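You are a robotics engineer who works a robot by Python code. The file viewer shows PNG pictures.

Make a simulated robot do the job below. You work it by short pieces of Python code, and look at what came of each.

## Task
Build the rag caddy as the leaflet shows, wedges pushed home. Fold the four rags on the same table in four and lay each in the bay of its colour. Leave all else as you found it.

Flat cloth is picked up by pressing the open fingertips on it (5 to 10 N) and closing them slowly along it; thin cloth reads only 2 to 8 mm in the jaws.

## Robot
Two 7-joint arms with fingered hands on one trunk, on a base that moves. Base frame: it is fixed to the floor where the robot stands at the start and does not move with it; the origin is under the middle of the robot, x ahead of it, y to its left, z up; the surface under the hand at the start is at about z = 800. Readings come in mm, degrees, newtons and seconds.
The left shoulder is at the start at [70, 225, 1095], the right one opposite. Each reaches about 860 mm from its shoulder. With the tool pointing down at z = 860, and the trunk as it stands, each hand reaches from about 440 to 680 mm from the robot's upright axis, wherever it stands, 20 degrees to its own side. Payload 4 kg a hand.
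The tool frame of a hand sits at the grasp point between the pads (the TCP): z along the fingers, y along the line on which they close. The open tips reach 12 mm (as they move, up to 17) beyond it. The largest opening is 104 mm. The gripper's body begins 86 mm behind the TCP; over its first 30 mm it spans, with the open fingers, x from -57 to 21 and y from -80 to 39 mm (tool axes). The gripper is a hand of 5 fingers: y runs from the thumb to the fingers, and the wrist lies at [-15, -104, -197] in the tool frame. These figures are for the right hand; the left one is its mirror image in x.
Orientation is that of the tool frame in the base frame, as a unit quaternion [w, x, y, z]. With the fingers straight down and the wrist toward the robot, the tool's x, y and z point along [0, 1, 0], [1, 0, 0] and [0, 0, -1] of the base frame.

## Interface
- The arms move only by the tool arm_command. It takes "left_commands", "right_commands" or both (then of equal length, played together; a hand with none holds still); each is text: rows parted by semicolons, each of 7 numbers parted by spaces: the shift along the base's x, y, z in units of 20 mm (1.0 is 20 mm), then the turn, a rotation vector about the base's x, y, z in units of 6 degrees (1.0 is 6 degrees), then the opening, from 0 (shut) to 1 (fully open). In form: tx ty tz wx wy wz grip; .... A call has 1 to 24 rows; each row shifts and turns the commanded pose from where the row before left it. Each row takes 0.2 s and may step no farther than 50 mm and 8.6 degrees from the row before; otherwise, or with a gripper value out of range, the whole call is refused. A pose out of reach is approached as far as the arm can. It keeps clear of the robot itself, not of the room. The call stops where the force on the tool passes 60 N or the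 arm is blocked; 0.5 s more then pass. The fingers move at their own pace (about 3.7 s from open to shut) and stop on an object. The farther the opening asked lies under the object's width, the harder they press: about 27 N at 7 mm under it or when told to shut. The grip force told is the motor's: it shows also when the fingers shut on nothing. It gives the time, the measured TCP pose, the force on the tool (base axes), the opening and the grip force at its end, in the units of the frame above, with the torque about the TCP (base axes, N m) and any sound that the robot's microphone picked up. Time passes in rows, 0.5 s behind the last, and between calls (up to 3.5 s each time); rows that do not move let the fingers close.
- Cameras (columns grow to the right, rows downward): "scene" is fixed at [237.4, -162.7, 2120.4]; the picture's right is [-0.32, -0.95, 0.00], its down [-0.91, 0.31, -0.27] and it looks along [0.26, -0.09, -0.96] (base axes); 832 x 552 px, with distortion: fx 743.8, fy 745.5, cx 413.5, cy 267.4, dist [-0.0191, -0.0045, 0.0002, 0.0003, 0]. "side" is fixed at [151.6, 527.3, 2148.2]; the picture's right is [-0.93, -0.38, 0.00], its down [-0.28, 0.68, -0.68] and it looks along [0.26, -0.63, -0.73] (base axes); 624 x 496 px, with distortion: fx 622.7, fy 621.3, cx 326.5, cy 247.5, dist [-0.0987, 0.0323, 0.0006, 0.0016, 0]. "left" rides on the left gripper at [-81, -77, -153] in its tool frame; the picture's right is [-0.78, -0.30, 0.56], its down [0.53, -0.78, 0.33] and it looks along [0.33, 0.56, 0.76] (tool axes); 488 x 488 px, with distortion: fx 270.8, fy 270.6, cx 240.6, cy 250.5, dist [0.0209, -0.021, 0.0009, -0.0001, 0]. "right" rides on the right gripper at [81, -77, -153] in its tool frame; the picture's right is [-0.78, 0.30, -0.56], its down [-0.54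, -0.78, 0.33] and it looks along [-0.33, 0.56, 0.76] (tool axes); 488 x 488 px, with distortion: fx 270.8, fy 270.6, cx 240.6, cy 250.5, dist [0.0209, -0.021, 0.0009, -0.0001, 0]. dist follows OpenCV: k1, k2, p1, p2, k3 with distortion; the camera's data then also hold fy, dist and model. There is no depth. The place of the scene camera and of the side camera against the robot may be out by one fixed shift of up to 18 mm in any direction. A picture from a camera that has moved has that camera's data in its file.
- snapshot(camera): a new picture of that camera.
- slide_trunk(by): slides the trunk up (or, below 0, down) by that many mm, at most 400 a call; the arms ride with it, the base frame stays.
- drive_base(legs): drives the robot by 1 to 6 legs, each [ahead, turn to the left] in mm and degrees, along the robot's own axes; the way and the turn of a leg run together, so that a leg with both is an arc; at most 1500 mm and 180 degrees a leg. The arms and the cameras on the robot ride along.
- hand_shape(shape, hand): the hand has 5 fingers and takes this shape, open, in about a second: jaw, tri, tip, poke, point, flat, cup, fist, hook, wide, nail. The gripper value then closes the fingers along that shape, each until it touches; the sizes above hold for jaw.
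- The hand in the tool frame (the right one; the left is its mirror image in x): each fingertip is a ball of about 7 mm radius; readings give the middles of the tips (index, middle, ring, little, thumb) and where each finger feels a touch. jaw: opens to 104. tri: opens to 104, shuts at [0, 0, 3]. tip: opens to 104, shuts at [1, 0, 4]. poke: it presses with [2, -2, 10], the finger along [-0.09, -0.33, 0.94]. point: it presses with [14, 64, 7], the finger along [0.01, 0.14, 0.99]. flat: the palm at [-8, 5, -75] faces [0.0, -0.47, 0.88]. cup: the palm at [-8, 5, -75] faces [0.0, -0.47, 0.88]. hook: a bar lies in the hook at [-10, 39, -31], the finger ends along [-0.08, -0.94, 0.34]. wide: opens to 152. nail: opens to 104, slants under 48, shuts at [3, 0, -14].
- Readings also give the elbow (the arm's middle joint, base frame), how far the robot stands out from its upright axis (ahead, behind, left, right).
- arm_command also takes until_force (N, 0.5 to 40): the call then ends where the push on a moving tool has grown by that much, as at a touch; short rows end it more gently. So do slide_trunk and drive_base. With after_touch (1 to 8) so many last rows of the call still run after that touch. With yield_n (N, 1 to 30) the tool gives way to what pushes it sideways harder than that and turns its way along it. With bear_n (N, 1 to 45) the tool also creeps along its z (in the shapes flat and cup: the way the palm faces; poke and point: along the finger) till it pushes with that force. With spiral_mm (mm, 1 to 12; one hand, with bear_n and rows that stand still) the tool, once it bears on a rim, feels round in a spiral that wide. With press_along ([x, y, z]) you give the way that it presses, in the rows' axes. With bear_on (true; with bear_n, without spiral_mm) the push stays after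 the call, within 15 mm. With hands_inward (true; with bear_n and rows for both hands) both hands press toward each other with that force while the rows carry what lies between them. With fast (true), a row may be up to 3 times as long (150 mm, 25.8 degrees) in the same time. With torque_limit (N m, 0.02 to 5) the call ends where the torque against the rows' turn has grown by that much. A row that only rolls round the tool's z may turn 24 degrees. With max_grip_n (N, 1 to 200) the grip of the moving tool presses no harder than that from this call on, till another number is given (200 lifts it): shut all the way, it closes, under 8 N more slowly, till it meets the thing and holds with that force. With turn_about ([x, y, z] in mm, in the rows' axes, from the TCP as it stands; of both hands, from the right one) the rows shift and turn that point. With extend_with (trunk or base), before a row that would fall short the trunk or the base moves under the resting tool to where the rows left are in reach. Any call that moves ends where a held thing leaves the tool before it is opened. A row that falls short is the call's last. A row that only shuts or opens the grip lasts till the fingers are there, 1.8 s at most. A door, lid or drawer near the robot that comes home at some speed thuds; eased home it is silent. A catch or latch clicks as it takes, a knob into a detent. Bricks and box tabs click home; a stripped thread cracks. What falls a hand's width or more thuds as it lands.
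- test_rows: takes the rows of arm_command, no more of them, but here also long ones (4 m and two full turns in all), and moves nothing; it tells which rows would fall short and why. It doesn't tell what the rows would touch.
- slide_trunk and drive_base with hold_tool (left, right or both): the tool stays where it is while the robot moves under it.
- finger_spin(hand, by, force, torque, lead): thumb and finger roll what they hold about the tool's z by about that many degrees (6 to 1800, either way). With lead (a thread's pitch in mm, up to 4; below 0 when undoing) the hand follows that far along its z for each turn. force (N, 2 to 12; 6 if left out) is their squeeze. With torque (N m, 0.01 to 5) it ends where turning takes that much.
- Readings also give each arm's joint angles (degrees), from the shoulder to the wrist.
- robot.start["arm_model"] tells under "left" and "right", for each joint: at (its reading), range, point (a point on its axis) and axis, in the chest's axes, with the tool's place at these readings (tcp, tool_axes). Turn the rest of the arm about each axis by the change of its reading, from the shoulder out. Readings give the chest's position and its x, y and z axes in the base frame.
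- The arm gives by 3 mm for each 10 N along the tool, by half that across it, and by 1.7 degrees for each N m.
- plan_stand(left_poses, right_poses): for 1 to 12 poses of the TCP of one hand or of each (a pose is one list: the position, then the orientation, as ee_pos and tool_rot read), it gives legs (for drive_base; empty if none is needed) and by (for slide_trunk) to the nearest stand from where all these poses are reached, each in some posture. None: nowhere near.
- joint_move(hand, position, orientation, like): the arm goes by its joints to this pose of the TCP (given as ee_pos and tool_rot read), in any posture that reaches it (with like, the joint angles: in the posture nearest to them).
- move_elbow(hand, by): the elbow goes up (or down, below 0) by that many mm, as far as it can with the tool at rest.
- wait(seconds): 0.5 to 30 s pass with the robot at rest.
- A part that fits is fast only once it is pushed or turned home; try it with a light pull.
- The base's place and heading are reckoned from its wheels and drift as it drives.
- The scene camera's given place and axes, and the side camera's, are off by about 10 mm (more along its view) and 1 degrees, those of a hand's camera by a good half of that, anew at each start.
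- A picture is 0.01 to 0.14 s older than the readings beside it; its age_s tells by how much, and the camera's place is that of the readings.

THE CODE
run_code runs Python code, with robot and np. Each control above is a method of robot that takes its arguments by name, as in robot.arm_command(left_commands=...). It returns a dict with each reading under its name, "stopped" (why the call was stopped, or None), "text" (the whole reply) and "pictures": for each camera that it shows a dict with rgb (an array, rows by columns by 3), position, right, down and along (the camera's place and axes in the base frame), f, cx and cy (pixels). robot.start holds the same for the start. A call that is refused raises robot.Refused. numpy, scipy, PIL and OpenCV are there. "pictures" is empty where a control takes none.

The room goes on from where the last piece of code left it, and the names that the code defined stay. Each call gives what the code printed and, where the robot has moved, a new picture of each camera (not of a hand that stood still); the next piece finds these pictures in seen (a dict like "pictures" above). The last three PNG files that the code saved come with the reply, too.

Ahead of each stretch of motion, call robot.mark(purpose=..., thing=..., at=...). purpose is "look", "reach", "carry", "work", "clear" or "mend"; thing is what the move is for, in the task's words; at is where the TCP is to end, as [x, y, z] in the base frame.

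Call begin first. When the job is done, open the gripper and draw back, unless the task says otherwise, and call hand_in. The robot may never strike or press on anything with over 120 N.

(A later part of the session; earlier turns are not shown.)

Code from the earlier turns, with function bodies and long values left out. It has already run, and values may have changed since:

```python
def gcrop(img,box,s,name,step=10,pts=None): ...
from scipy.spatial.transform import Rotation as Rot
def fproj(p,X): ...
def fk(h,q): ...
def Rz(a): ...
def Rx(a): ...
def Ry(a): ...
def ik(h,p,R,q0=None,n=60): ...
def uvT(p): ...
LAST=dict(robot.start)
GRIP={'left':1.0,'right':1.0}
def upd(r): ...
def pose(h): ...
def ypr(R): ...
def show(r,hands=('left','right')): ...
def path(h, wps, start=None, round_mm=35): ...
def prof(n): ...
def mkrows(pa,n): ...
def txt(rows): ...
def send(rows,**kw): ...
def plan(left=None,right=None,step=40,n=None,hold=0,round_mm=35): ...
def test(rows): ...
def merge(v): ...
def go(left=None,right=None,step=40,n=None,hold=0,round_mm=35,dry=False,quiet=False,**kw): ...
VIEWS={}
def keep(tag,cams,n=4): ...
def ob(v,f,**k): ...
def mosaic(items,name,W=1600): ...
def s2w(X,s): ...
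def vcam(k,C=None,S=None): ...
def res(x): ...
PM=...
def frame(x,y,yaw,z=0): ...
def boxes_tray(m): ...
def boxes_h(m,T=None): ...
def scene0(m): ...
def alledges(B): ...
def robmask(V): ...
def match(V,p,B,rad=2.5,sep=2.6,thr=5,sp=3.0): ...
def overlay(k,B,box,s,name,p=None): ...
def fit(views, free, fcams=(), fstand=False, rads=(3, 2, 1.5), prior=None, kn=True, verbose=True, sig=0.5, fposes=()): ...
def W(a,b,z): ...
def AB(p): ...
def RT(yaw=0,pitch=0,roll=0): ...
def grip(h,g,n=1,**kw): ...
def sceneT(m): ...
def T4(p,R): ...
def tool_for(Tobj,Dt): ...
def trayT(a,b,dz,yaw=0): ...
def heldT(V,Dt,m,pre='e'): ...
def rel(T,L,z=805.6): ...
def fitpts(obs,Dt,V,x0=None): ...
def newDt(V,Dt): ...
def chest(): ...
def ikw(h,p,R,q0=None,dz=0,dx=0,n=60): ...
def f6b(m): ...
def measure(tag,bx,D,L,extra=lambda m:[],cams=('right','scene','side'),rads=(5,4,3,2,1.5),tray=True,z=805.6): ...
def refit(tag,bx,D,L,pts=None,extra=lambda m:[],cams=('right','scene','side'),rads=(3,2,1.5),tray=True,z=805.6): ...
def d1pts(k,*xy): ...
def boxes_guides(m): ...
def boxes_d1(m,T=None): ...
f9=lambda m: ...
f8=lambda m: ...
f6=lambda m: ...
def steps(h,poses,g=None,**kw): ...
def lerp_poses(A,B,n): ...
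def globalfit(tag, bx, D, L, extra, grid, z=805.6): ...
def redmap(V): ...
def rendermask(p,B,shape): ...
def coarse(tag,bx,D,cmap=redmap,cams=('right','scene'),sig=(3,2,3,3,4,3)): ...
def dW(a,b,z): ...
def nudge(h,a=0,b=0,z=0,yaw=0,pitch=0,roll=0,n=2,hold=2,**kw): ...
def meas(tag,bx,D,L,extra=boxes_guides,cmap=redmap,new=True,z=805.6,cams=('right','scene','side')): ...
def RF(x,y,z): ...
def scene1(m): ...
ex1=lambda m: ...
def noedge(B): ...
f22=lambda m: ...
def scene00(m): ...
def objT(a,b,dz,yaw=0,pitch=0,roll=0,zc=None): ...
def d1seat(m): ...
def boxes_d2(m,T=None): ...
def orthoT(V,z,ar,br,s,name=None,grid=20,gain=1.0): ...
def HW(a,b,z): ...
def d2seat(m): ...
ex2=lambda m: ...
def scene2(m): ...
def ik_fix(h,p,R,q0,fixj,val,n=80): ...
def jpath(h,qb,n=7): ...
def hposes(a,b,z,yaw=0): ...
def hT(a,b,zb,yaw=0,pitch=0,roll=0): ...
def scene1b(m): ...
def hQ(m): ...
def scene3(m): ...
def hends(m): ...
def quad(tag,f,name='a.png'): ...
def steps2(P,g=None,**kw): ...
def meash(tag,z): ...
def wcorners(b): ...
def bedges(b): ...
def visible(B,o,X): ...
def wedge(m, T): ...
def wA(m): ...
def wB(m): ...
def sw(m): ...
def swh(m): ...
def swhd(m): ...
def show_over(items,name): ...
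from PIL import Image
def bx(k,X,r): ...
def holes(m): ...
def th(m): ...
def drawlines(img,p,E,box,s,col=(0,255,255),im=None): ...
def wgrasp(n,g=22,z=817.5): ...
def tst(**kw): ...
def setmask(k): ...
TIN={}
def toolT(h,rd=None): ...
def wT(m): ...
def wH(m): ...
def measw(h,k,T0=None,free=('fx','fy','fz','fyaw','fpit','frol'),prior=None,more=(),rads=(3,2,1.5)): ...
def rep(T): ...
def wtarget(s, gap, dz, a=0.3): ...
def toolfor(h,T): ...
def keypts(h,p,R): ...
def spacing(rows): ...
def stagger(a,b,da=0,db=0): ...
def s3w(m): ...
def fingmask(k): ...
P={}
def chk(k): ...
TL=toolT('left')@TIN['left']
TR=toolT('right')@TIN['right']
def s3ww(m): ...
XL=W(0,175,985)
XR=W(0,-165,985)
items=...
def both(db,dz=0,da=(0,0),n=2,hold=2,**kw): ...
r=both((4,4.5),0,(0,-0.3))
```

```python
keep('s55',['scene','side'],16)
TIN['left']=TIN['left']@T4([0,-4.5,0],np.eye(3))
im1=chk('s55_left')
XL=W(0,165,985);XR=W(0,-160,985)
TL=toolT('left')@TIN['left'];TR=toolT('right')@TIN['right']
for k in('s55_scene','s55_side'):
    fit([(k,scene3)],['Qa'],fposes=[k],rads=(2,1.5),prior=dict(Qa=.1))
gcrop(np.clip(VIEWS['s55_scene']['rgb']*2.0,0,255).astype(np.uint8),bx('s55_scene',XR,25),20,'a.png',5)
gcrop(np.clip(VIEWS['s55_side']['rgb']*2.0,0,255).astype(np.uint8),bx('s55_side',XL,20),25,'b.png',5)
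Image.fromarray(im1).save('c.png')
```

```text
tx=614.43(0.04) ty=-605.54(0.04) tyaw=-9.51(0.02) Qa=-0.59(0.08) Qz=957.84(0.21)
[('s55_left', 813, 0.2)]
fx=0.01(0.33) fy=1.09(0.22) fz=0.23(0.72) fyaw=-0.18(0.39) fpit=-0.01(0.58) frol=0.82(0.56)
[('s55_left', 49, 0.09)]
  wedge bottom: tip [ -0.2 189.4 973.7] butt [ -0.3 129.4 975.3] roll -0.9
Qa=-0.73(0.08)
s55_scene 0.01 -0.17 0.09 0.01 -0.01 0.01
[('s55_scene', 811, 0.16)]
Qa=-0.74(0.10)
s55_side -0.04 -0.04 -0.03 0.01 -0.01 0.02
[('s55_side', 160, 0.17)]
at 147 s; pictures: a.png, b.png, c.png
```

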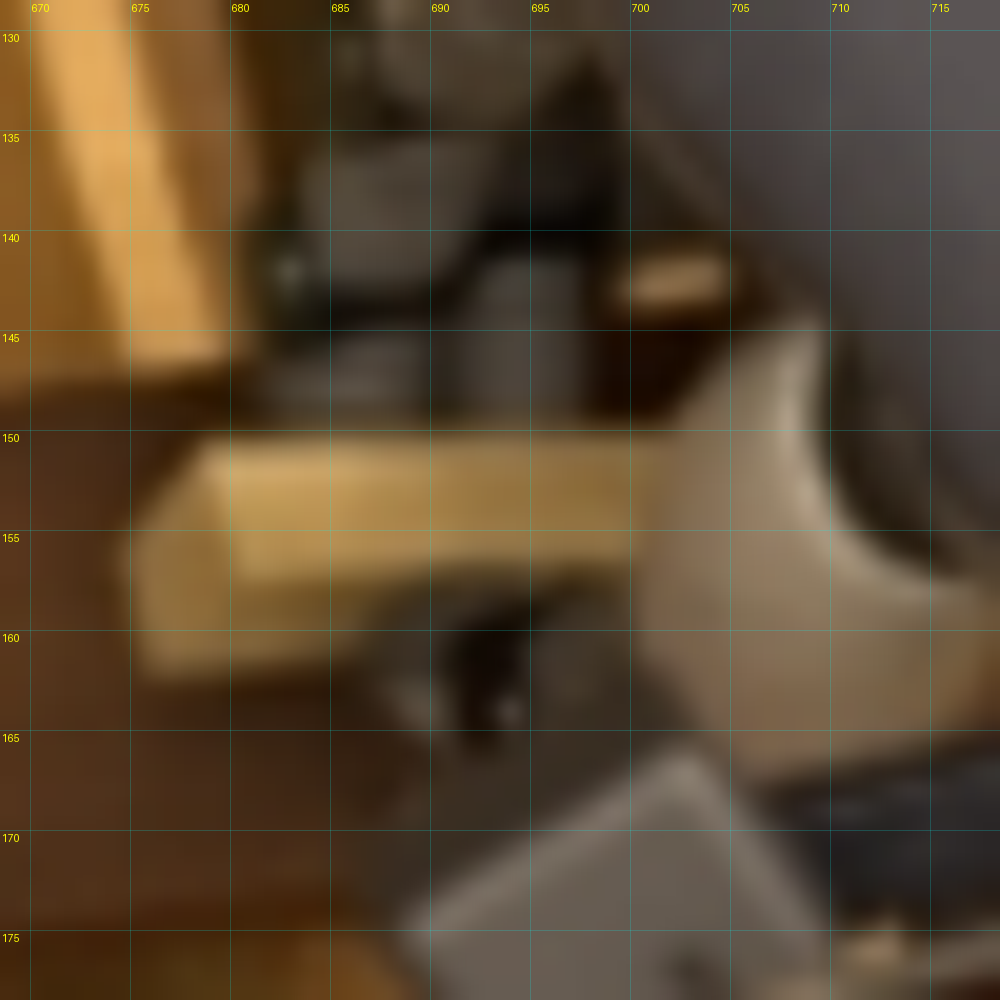

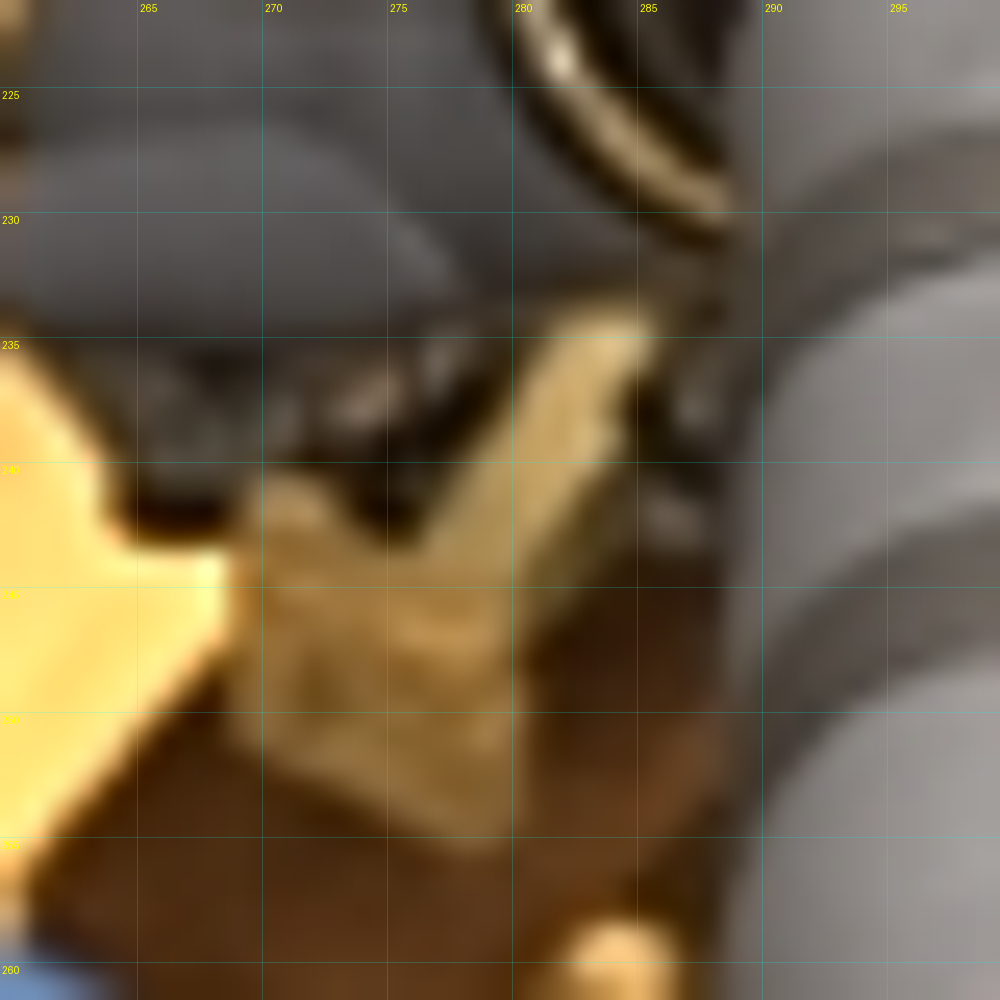

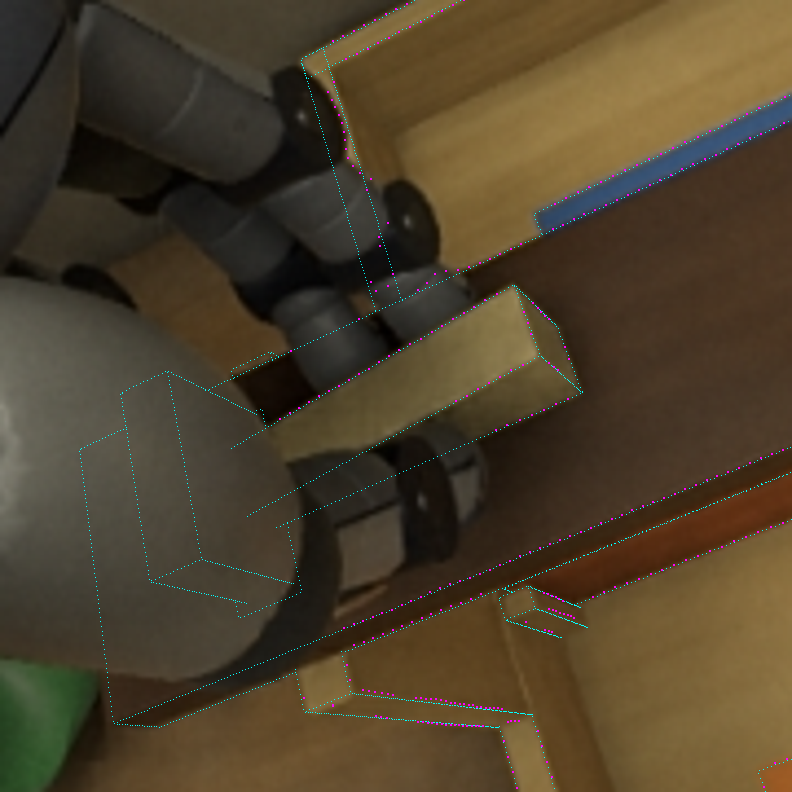

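```python
GRIP['left']=0.0
P={}
for h,s in(('left',1),('right',-1)):
    p,R=pose(h);B=(p+dW(-0.3 if s<0 else 0,s*6.5,0.3),R);P[h]=[(p,R)]+lerp_poses((p,R),B,3)+[B]*2
r=steps2(P)
keep('s56',['left','right'],5)
Image.fromarray(np.hstack([chk('s56_left'),chk('s56_right')])).save('a.png')
```

```text
t 148.2 stopped: None
  left [640.6, -447.6, 990.1] ypr [ -7.8   1.1 -11.4] F [-3.6, -4.7, -0.3] M [-0.09, -0.53, -0.01] w 6.5 gf 27.1 q [ 81.  -2. -85.  53.  51. -63.  70.] el [407.0, -104.0, 1192.0]
  right [585.8, -758.9, 989.0] ypr [-9.6 -3.1  3.2] F [-0.3, 8.4, 1.1] M [0.19, -0.07, 0.06] w 14.0 gf 27.2 q [ 53.  35. -18.  61.  45. -69.  -5.] el [184.0, -674.0, 1092.0]
  > left_mean force: [-2.67, -5.24, -0.33]
  > left_touch: [[-8.3, 5.9, 3.6], [10.0, 7.5, 2.5], -, -, [0.5, -4.2, 3.0]]
  > right_mean force: [-0.19, 8.72, 0.94]
  > right_touch: [[8.8, 7.2, 2.0], [-7.7, 8.2, 1.6], -, -, [2.0, -3.7, 1.4]]
  > left joints allow a turn about the tool's z of: [70.0, -30.0]
  > right joints allow a turn about the tool's z of: [100.0, -40.0]
tx=614.28(0.04) ty=-605.63(0.04) tyaw=-9.51(0.02) Qa=-0.58(0.08) Qz=957.91(0.21)
[('s56_left', 823, 0.2)]
fx=0.26(0.35) fy=-0.26(0.22) fz=0.19(0.72) fyaw=1.48(0.41) fpit=-0.06(0.57) frol=1.13(0.58)
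[('s56_left', 52, 0.15)]
  wedge bottom: tip [ -0.6 194.4 973.5] butt [  0.8 134.4 975.3] roll -2.2
tx=614.66(0.04) ty=-605.66(0.05) tyaw=-9.57(0.02) Qa=-0.44(0.09) Qz=958.38(0.17)
[('s56_right', 863, 0.21)]
fx=0.05(0.42) fy=-2.65(0.32) fz=-0.38(0.68) fyaw=1.22(0.48) fpit=-0.92(0.58) frol=-0.51(0.62)
[('s56_right', 68, 0.23)]
  wedge bottom: tip [   0.9 -191.4  973. ] butt [  -0.1 -131.5  975.8] roll -0.2
at 148 s; pictures: scene, right, left, side, a.png
```

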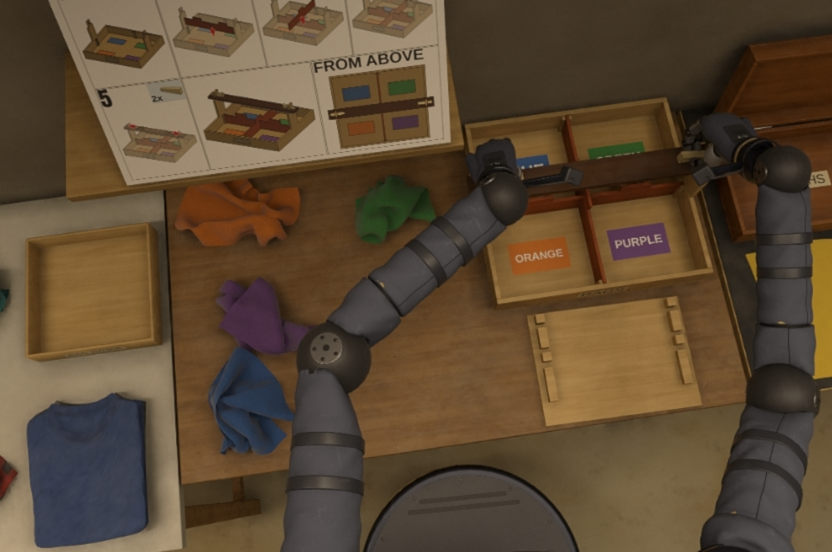

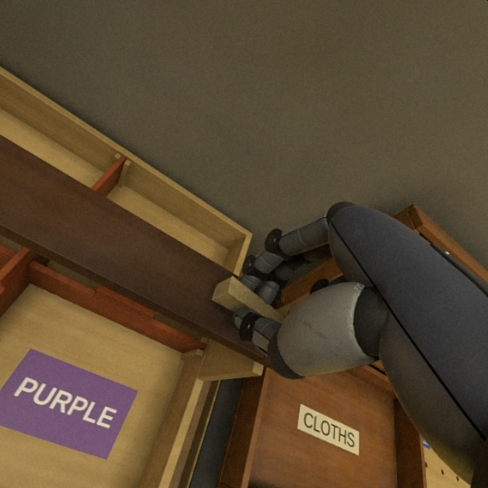

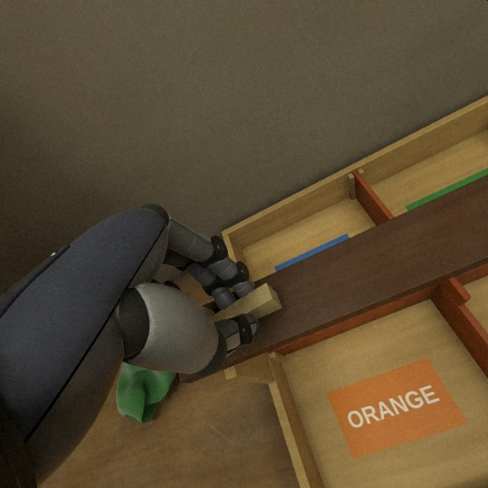

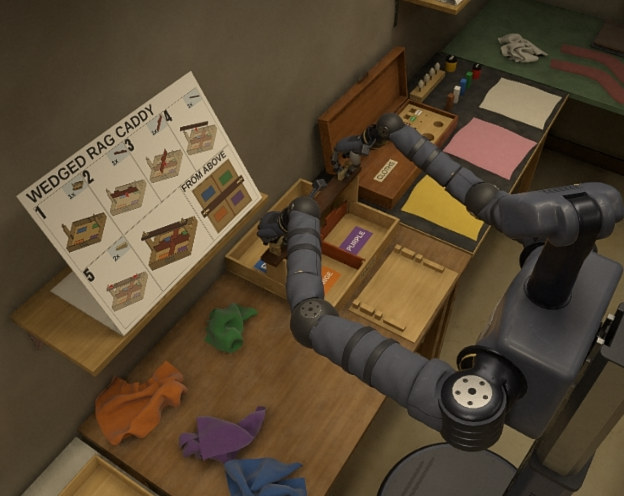

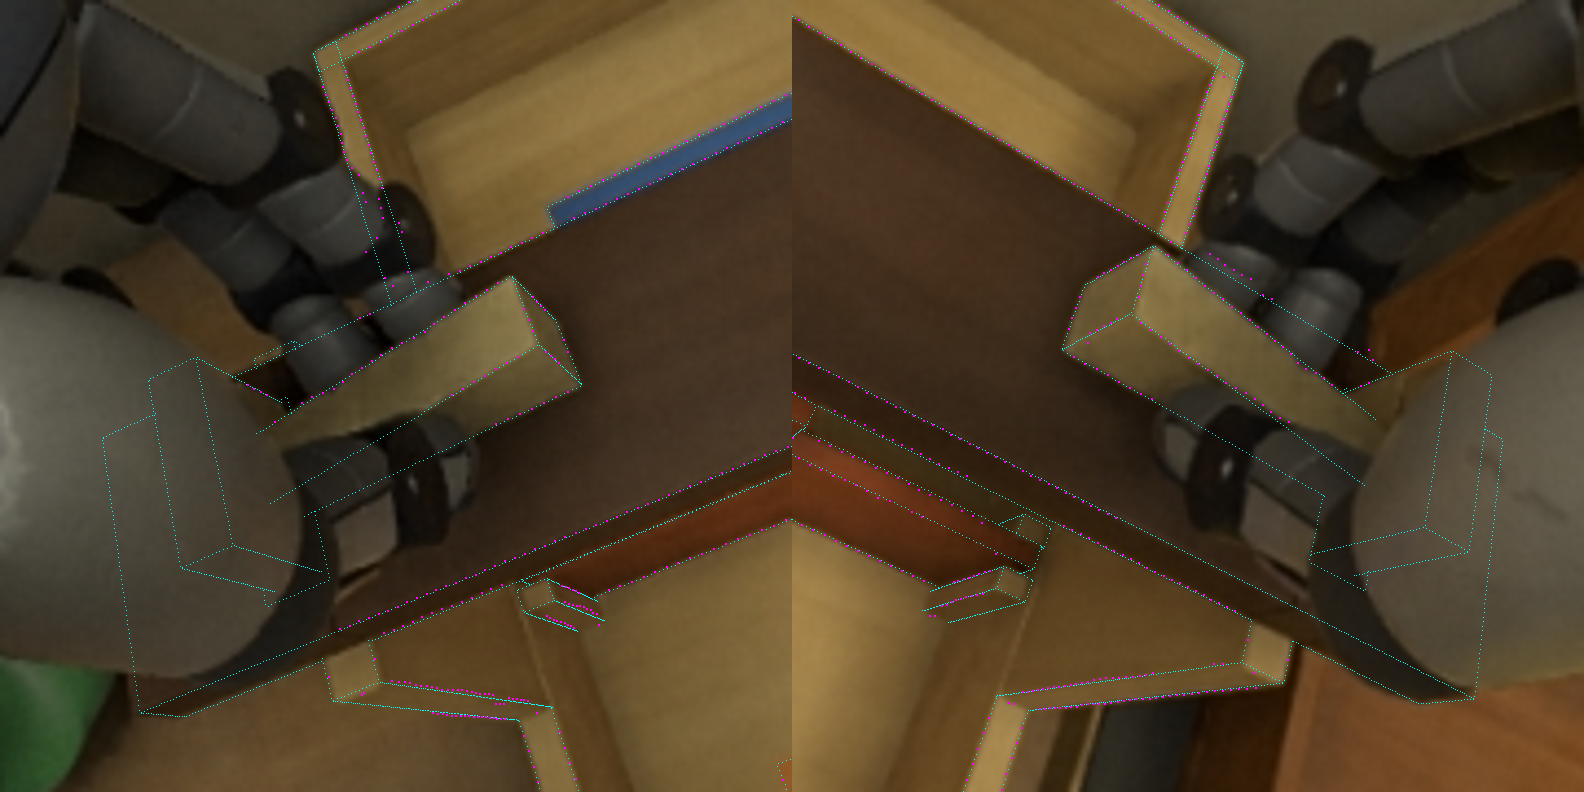

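```python
print(LAST['left_fingertips'],LAST['right_fingertips'])
r=both((6,12),-0.7,(-0.2,0),n=4,hold=2)
print(LAST['left_fingertips'],LAST['right_fingertips'])
keep('s57',['left','right'],5)
TIN['right']=TIN['right']@T4([0,-2.5,0],np.eye(3))
Image.fromarray(np.hstack([chk('s57_left'),chk('s57_right')])).save('a.png')
```

```text
[[-8.4, 11.5, 4.1], [9.2, 10.4, 2.7], [24.7, -5.3, -64.7], [37.0, -5.0, -69.5], [0.3, -10.0, 3.0]] [[9.3, 11.9, 3.0], [-8.0, 12.3, 2.1], [-24.5, -4.8, -64.9], [-36.8, -4.5, -70.4], [2.1, -9.1, 0.7]]
t 149.5 stopped: None
  left [641.3, -441.6, 989.7] ypr [ -7.8   1.  -11.5] F [-2.3, -4.9, -0.1] M [-0.1, -0.31, -0.07] w 6.5 gf 26.9 q [ 81.  -1. -85.  54.  51. -63.  70.] el [409.0, -98.0, 1191.0]
  right [584.2, -769.2, 988.5] ypr [-9.5 -3.2  3.2] F [1.1, 10.7, 0.8] M [0.16, -0.14, 0.02] w 13.0 gf 26.7 q [ 53.  36. -18.  59.  46. -69.  -7.] el [184.0, -676.0, 1095.0]
  > left_mean force: [-2.52, -4.85, 0.0]
  > left_touch: [[-8.0, 5.9, 4.3], [9.9, 6.8, 3.8], -, -, [-0.2, -4.8, 2.3]]
  > right_mean force: [1.17, 10.7, 1.07]
  > right_touch: [[10.1, 8.6, 2.5], [-7.5, 8.0, 2.2], -, -, [1.9, -3.5, 0.7]]
  > left joints allow a turn about the tool's z of: [70.0, -40.0]
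  > right joints allow a turn about the tool's z of: [100.0, -40.0]
[[-8.4, 11.5, 4.1], [8.8, 11.1, 4.1], [24.7, -5.3, -64.7], [37.0, -5.0, -69.5], [0.3, -10.0, 3.0]] [[10.1, 12.0, 2.3], [-8.2, 12.9, 3.6], [-24.5, -4.8, -64.9], [-36.8, -4.5, -70.4], [2.1, -9.1, 0.7]]
tx=614.36(0.04) ty=-605.65(0.04) tyaw=-9.51(0.02) Qa=-0.60(0.08) Qz=957.88(0.21)
[('s57_left', 818, 0.2)]
fx=0.08(0.37) fy=0.07(0.22) fz=0.10(0.71) fyaw=-0.09(0.41) fpit=-0.12(0.56) frol=-0.03(0.59)
[('s57_left', 51, 0.14)]
  wedge bottom: tip [ -0.8 200.4 973.1] butt [  0.5 140.5 975.1] roll -2.0
tx=614.50(0.04) ty=-605.71(0.04) tyaw=-9.55(0.02) Qa=-0.50(0.09) Qz=958.43(0.17)
[('s57_right', 857, 0.21)]
fx=0.10(0.41) fy=1.35(0.33) fz=0.06(0.66) fyaw=-0.85(0.48) fpit=-0.11(0.57) frol=-0.04(0.58)
[('s57_right', 68, 0.21)]
  wedge bottom: tip [   0.6 -200.6  972.6] butt [   0.4 -140.7  975.5] roll -0.1
at 150 s; pictures: scene, right, left, side, a.png
```

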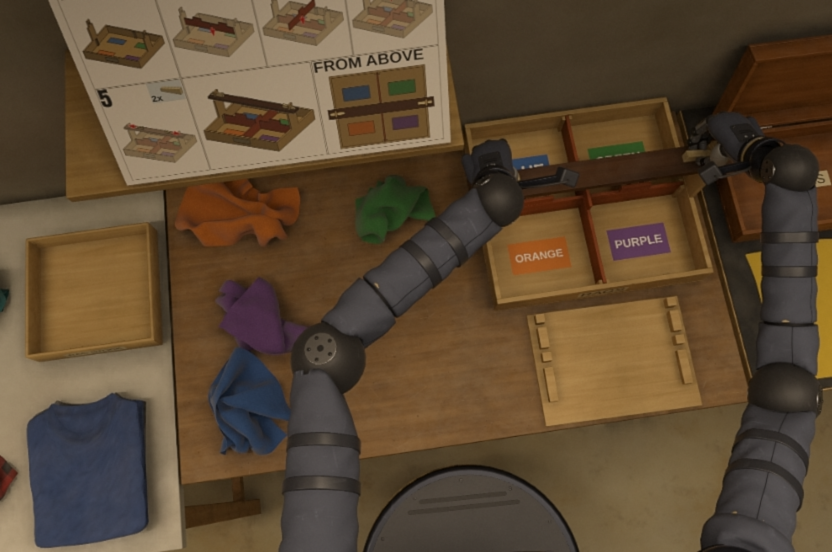

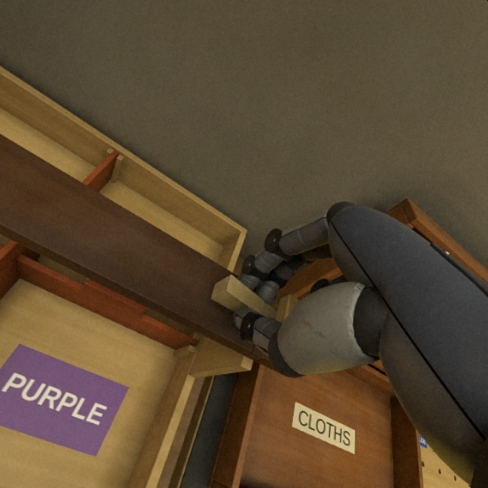

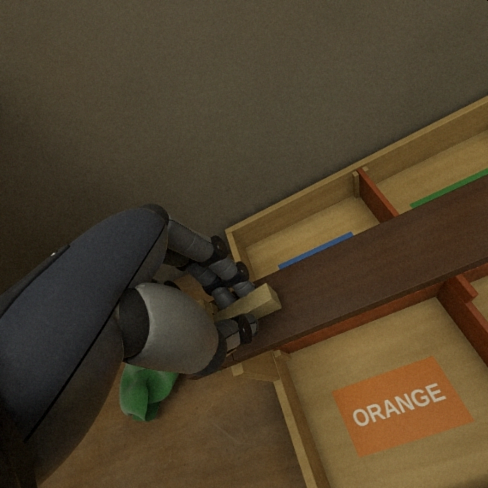

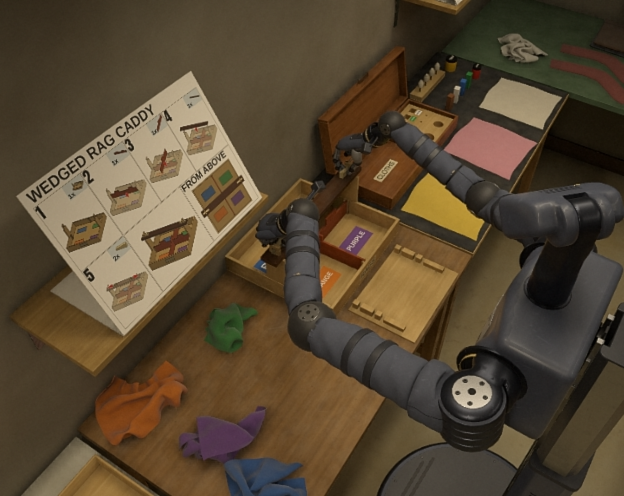

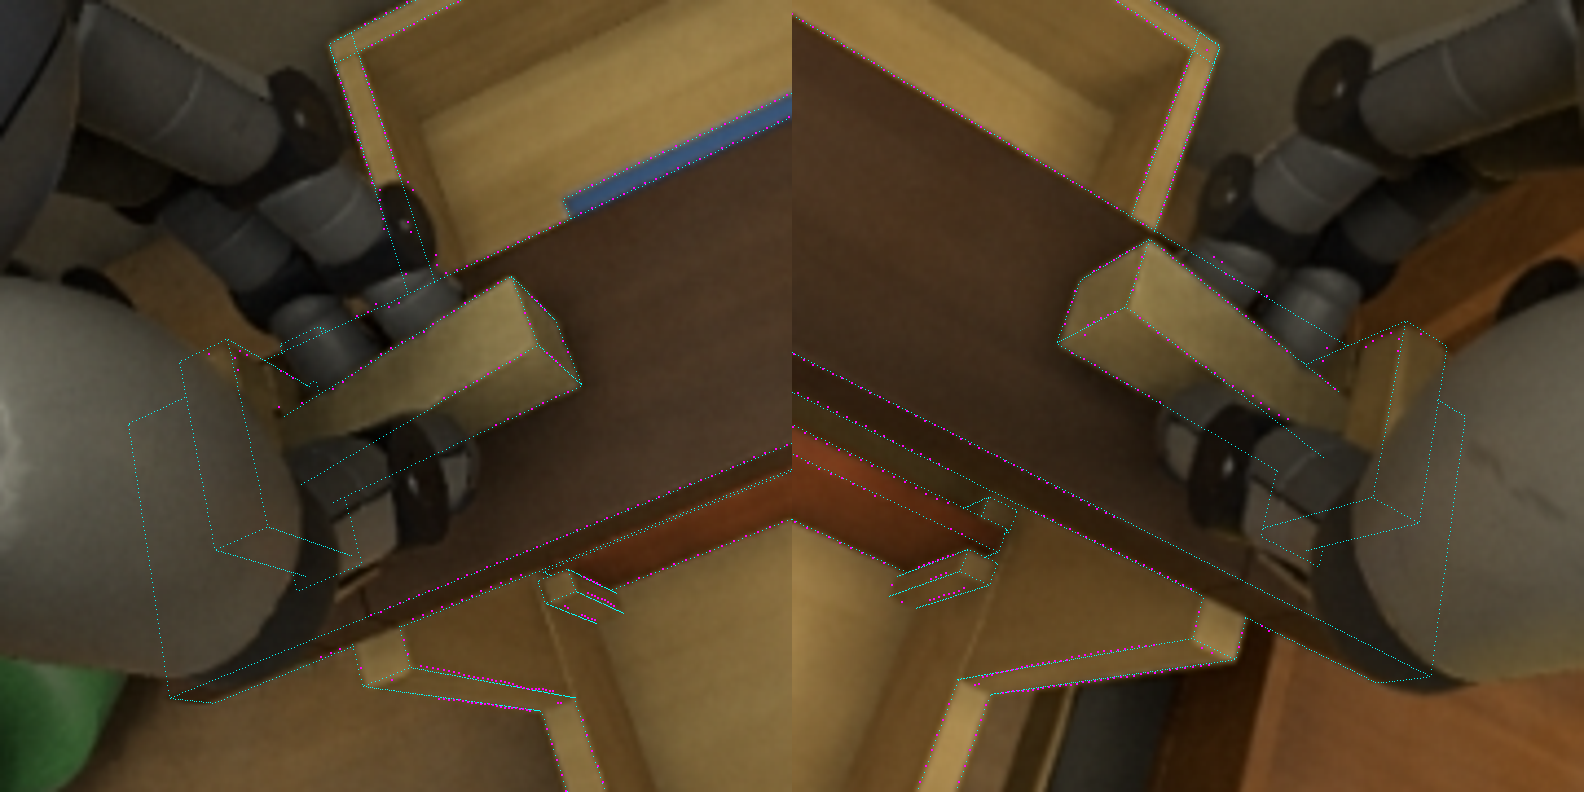

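```python
robot.mark(purpose='reach',thing='wedge',at=list(np.round(W(-7,120,988))))
rows={}
for h,s in(('left',1),('right',-1)):
    p,R=pose(h);R2=RT(0,0,-4 if s>0 else 0)
    poses=[(p+dW(0,-s*1.0,0),R,.24),(p+dW(0,-s*1.0,0),R,.24)]
    B=(W(-0.5 if s>0 else -2,s*120,988.5),R2)
    poses+=[(a,b,.24) for a,b in lerp_poses(poses[-1][:2],B,4)]
    B2=(W(-7,s*120,988.5),R2)
    poses+=[(a,b,0.0) for a,b in lerp_poses(B,B2,3)]+[(B2[0],B2[1],0.0)]
    rows[h]=[]
    for p2,R3,g in poses:
        rows[h].append(list((p2-p)/20)+list(np.degrees(Rot.from_matrix(R3@R.T).as_rotvec())/6)+[g]);p,R=p2,R3
r=send(rows);show(r);print(r['left_fingertips'],r['right_fingertips'])
keep('s58',['left','right'],5)
WT={'left':toolT('left',VIEWS['s57_left']['read'])@TIN['left'],'right':toolT('right',VIEWS['s57_right']['read'])@TIN['right']}
Image.fromarray(np.hstack([np.array(overlay('s58_'+h,scene3(PM)+wedge(PM,WT[h]),(150,220,330,400),4.4,None)) for h in('left','right')])).save('a.png')
```

```text
t 152.0 stopped: None
  left [627.9, -484.8, 987.8] ypr [-9.5  0.1 -3.8] F [-0.2, -1.0, -2.6] M [-0.02, -0.08, -0.02] w 0.0 gf 0.2 q [ 82. -14. -86.  39.  50. -65.  64.] el [381.0, -167.0, 1200.0]
  right [586.2, -728.8, 987.0] ypr [-9.7  0.1 -0.3] F [0.7, 0.3, -1.8] M [0.42, -0.37, 0.21] w 0.7 gf 26.6 q [ 53.  33. -22.  66.  40. -74.   0.] el [191.0, -666.0, 1089.0]
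  > right_touch: [-, [-11.2, 5.7, 3.4], -, -, -]
  > left joints allow a turn about the tool's z of: [60.0, -10.0]
  > right joints allow a turn about the tool's z of: [100.0, -50.0]
[[-8.5, 3.4, 4.0], [8.8, 4.6, 3.6], [25.2, -7.3, -56.3], [37.0, -7.6, -61.9], [0.2, -9.0, 3.6]] [[7.9, 2.6, 4.2], [-9.3, 9.2, 3.2], [-25.3, -7.2, -55.8], [-36.5, -8.1, -62.3], [-1.2, -1.5, 0.7]]
at 152 s; pictures: scene, right, left, side, a.png
```

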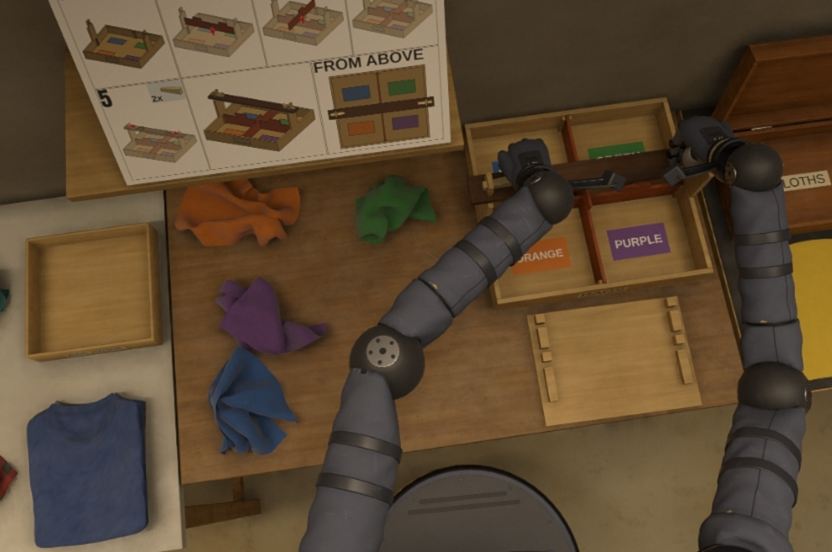

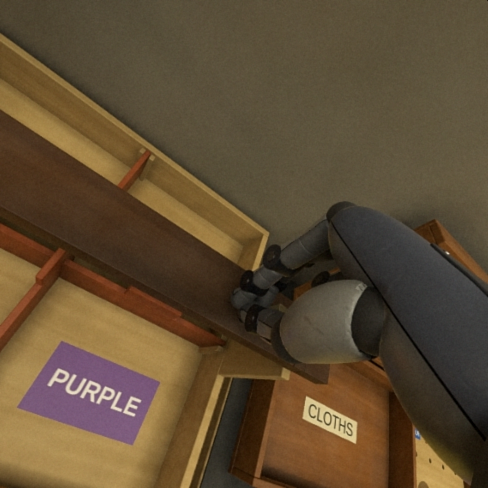

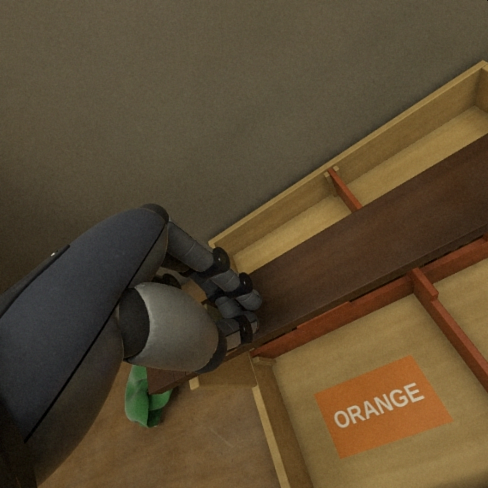

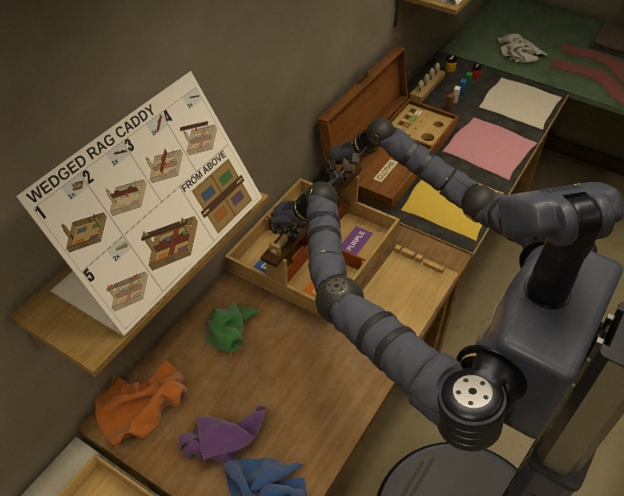

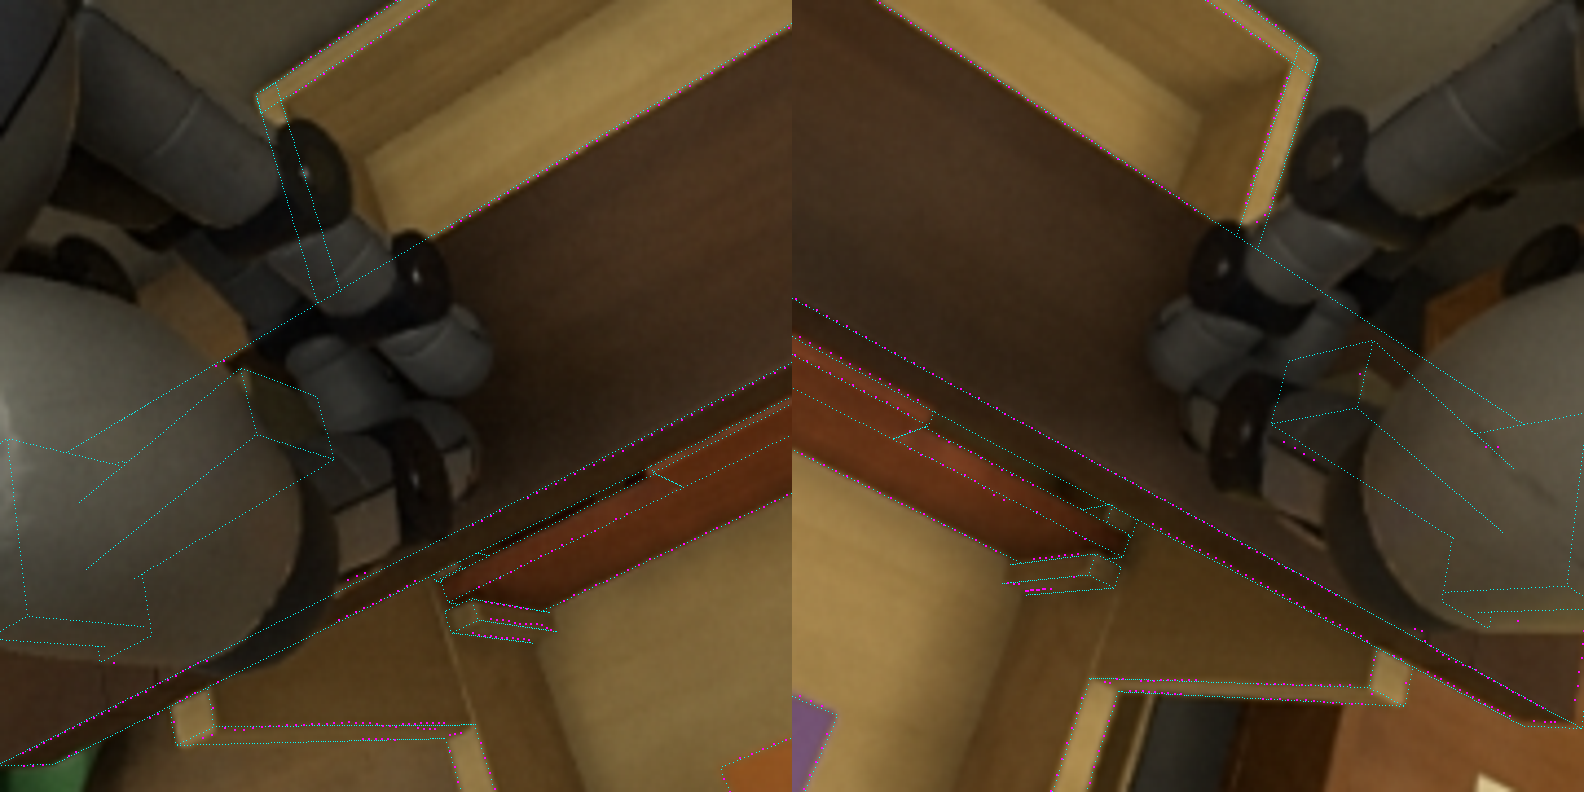

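```python
robot.mark(purpose='work',thing='wedge',at=list(np.round(W(-5,145,988))))
rows={'left':[list(dW(2.5,3.4,0.5)/20)+[0,0,0,0]]+[list(dW(0,3,0)/20)+[0,0,0,0]]*7,
      'right':[list(dW(0,0,0.8)/20)+[0,0,0,0]]+[list(dW(0,-3,0)/20)+[0,0,0,0]]*7}
r=send(rows,until_force=28);show(r);print(r['left_fingertips'],r['right_fingertips'])
for h in('left','right'):
    p,R=pose(h);print(h,AB(p),'middle tip',AB(p+R@np.array(r[h+'_fingertips'][1])))
keep('s59',['left','right','scene','side'],5)
Image.fromarray(np.hstack([np.array(overlay('s59_'+h,scene3(PM),(150,220,330,400),4.4,None)) for h in('left','right')])).save('a.png')
```

```text
t 154.1 stopped: None
  left [631.4, -466.5, 988.1] ypr [-9.9  0.2 -4.5] F [-4.1, -9.4, -4.4] M [-0.26, -0.34, -0.14] w 0.0 gf 3.8 q [ 82.  -9. -88.  46.  51. -65.  66.] el [395.0, -142.0, 1202.0]
  right [584.7, -745.4, 989.1] ypr [-9.4 -0.  -0.2] F [2.3, 11.4, 1.9] M [-0.1, -0.04, 0.05] w 0.0 gf 26.4 q [ 54.  34. -21.  63.  41. -73.  -2.] el [191.0, -670.0, 1095.0]
  > left_touch: [-, [12.1, 5.2, 2.9], -, -, -]
  > right_touch: [-, [-8.9, 2.7, 0.1], -, -, [0.1, 2.6, -9.3]]
  > left joints allow a turn about the tool's z of: [70.0, -20.0]
  > right joints allow a turn about the tool's z of: [100.0, -40.0]
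[[-8.4, 1.4, 3.9], [7.3, 4.3, 4.7], [25.8, -6.5, -61.5], [36.5, -7.2, -66.3], [0.0, -6.0, 2.2]] [[8.6, 0.1, 3.4], [-10.9, 3.8, 0.0], [-25.1, -4.2, -65.7], [-36.9, -5.3, -70.5], [-0.1, 8.3, -2.9]]
left [ -6.4 140.  988.1] middle tip [ -2.1 146.9 982.8]
right [  -6.2 -142.8  989.1] middle tip [  -2.3 -153.6  989.1]
at 154 s; pictures: scene, right, left, side, a.png
```

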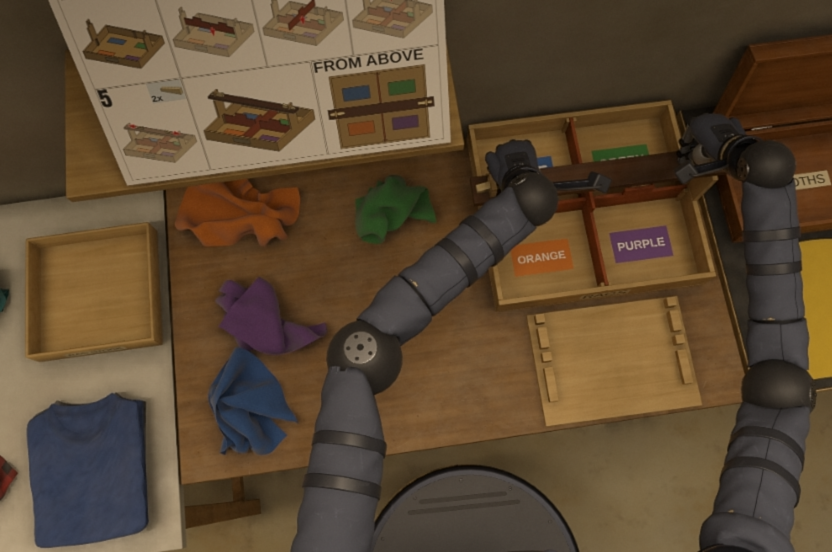

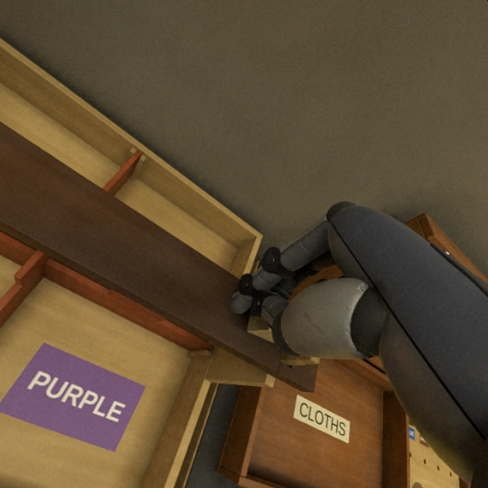

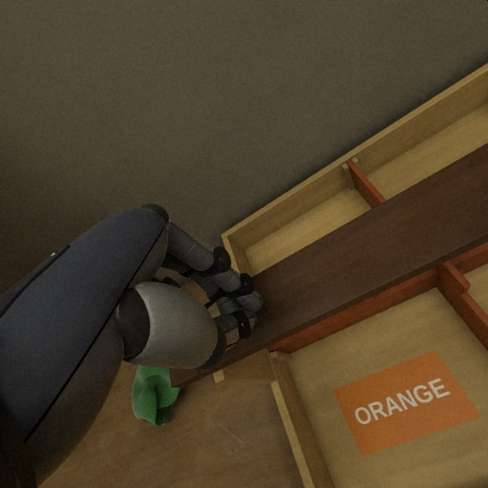

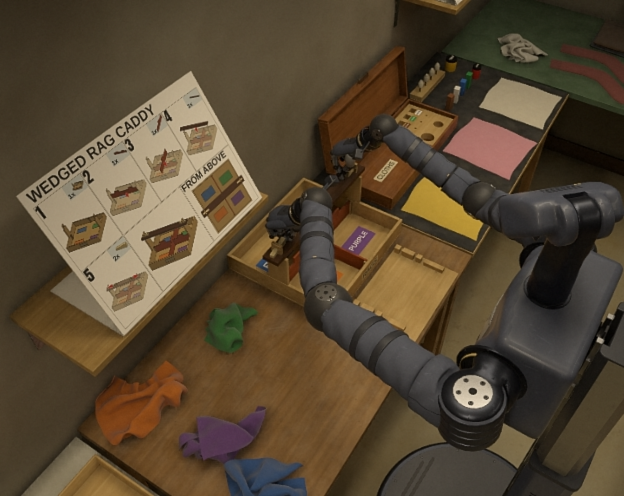

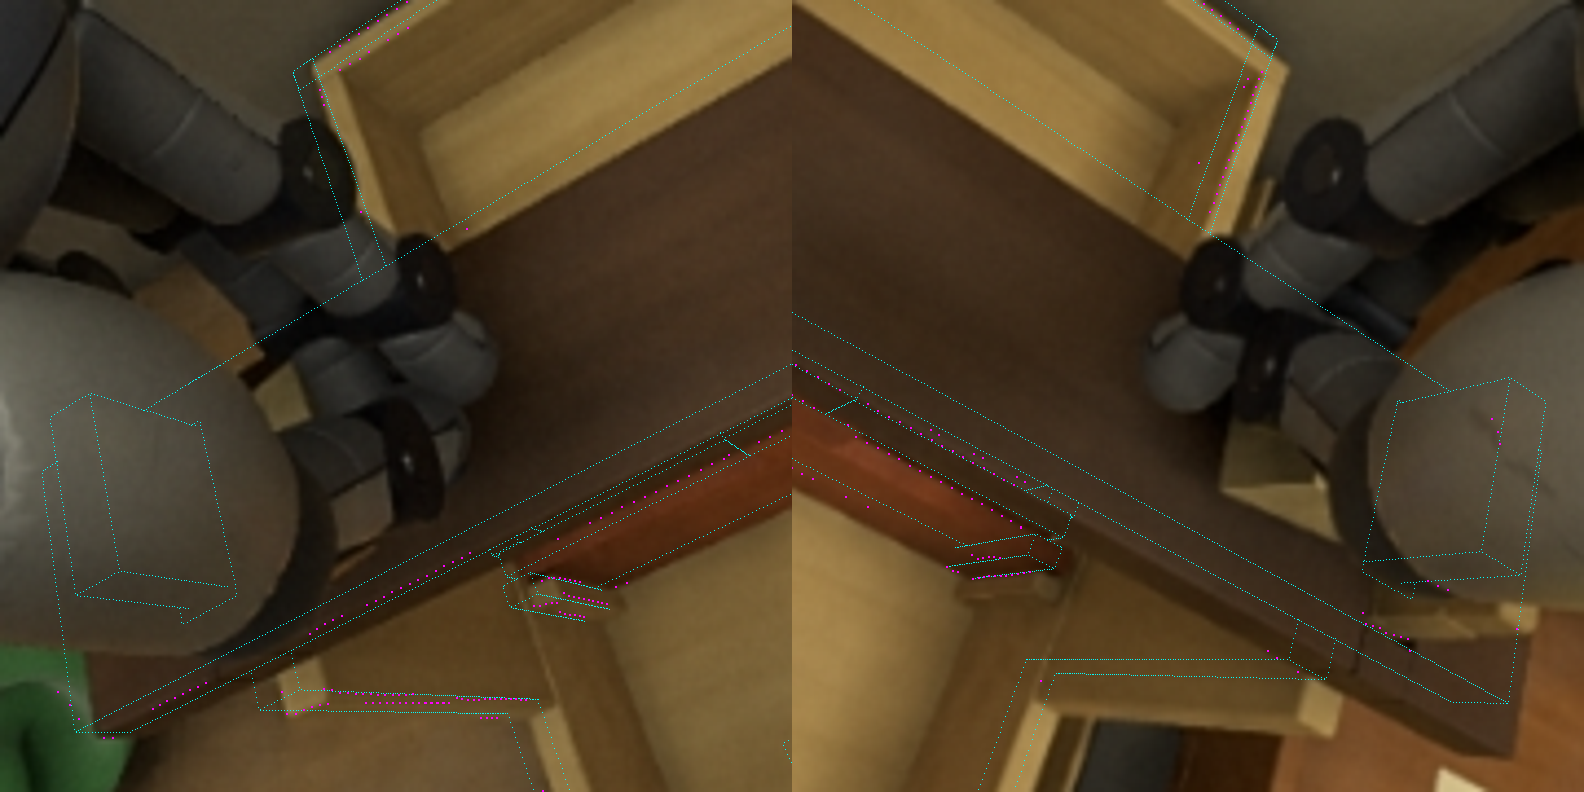

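```python
PM['ty']-=5;PM['tx']-=3;PM['tyaw']-=0.6
fit([('s59_scene',boxes_tray)],['tx','ty','tyaw'],rads=(4,3,2))
for k in('s59_left','s59_right'): fingmask(k)
fit([('s59_scene',scene3),('s59_left',scene3),('s59_right',scene3)],['tx','ty','tyaw','Qa','Qb','Qyaw'],rads=(4,3,2,1.5))
gcrop(np.clip(VIEWS['s59_right']['rgb']*1.8,0,255).astype(np.uint8),(215,255,345,400),8,'a.png',10)
XL=W(0,175,985);XR=W(0,-175,985)
items=[('s59_side',bx('s59_side',XL,22),12),('s59_side',bx('s59_side',XR,22),12),('s59_scene',bx('s59_scene',XR,30),8.8),('s59_scene',bx('s59_scene',XL,30),8.8)]
mosaic([(np.clip(VIEWS[k]['rgb']*1.8,0,255).astype(np.uint8),b,s) for k,b,s in items],'b.png')
```

```text
tx=608.45(0.06) ty=-609.68(0.08) tyaw=-10.31(0.03)
[('s59_scene', 536, 0.16)]
tx=608.64(0.02) ty=-609.67(0.03) tyaw=-10.30(0.01) Qa=-0.89(0.03) Qb=0.22(0.95) Qyaw=0.08(0.02)
[('s59_scene', 774, 0.19), ('s59_left', 887, 0.24), ('s59_right', 846, 0.22)]
at 154 s; pictures: a.png, b.png
```

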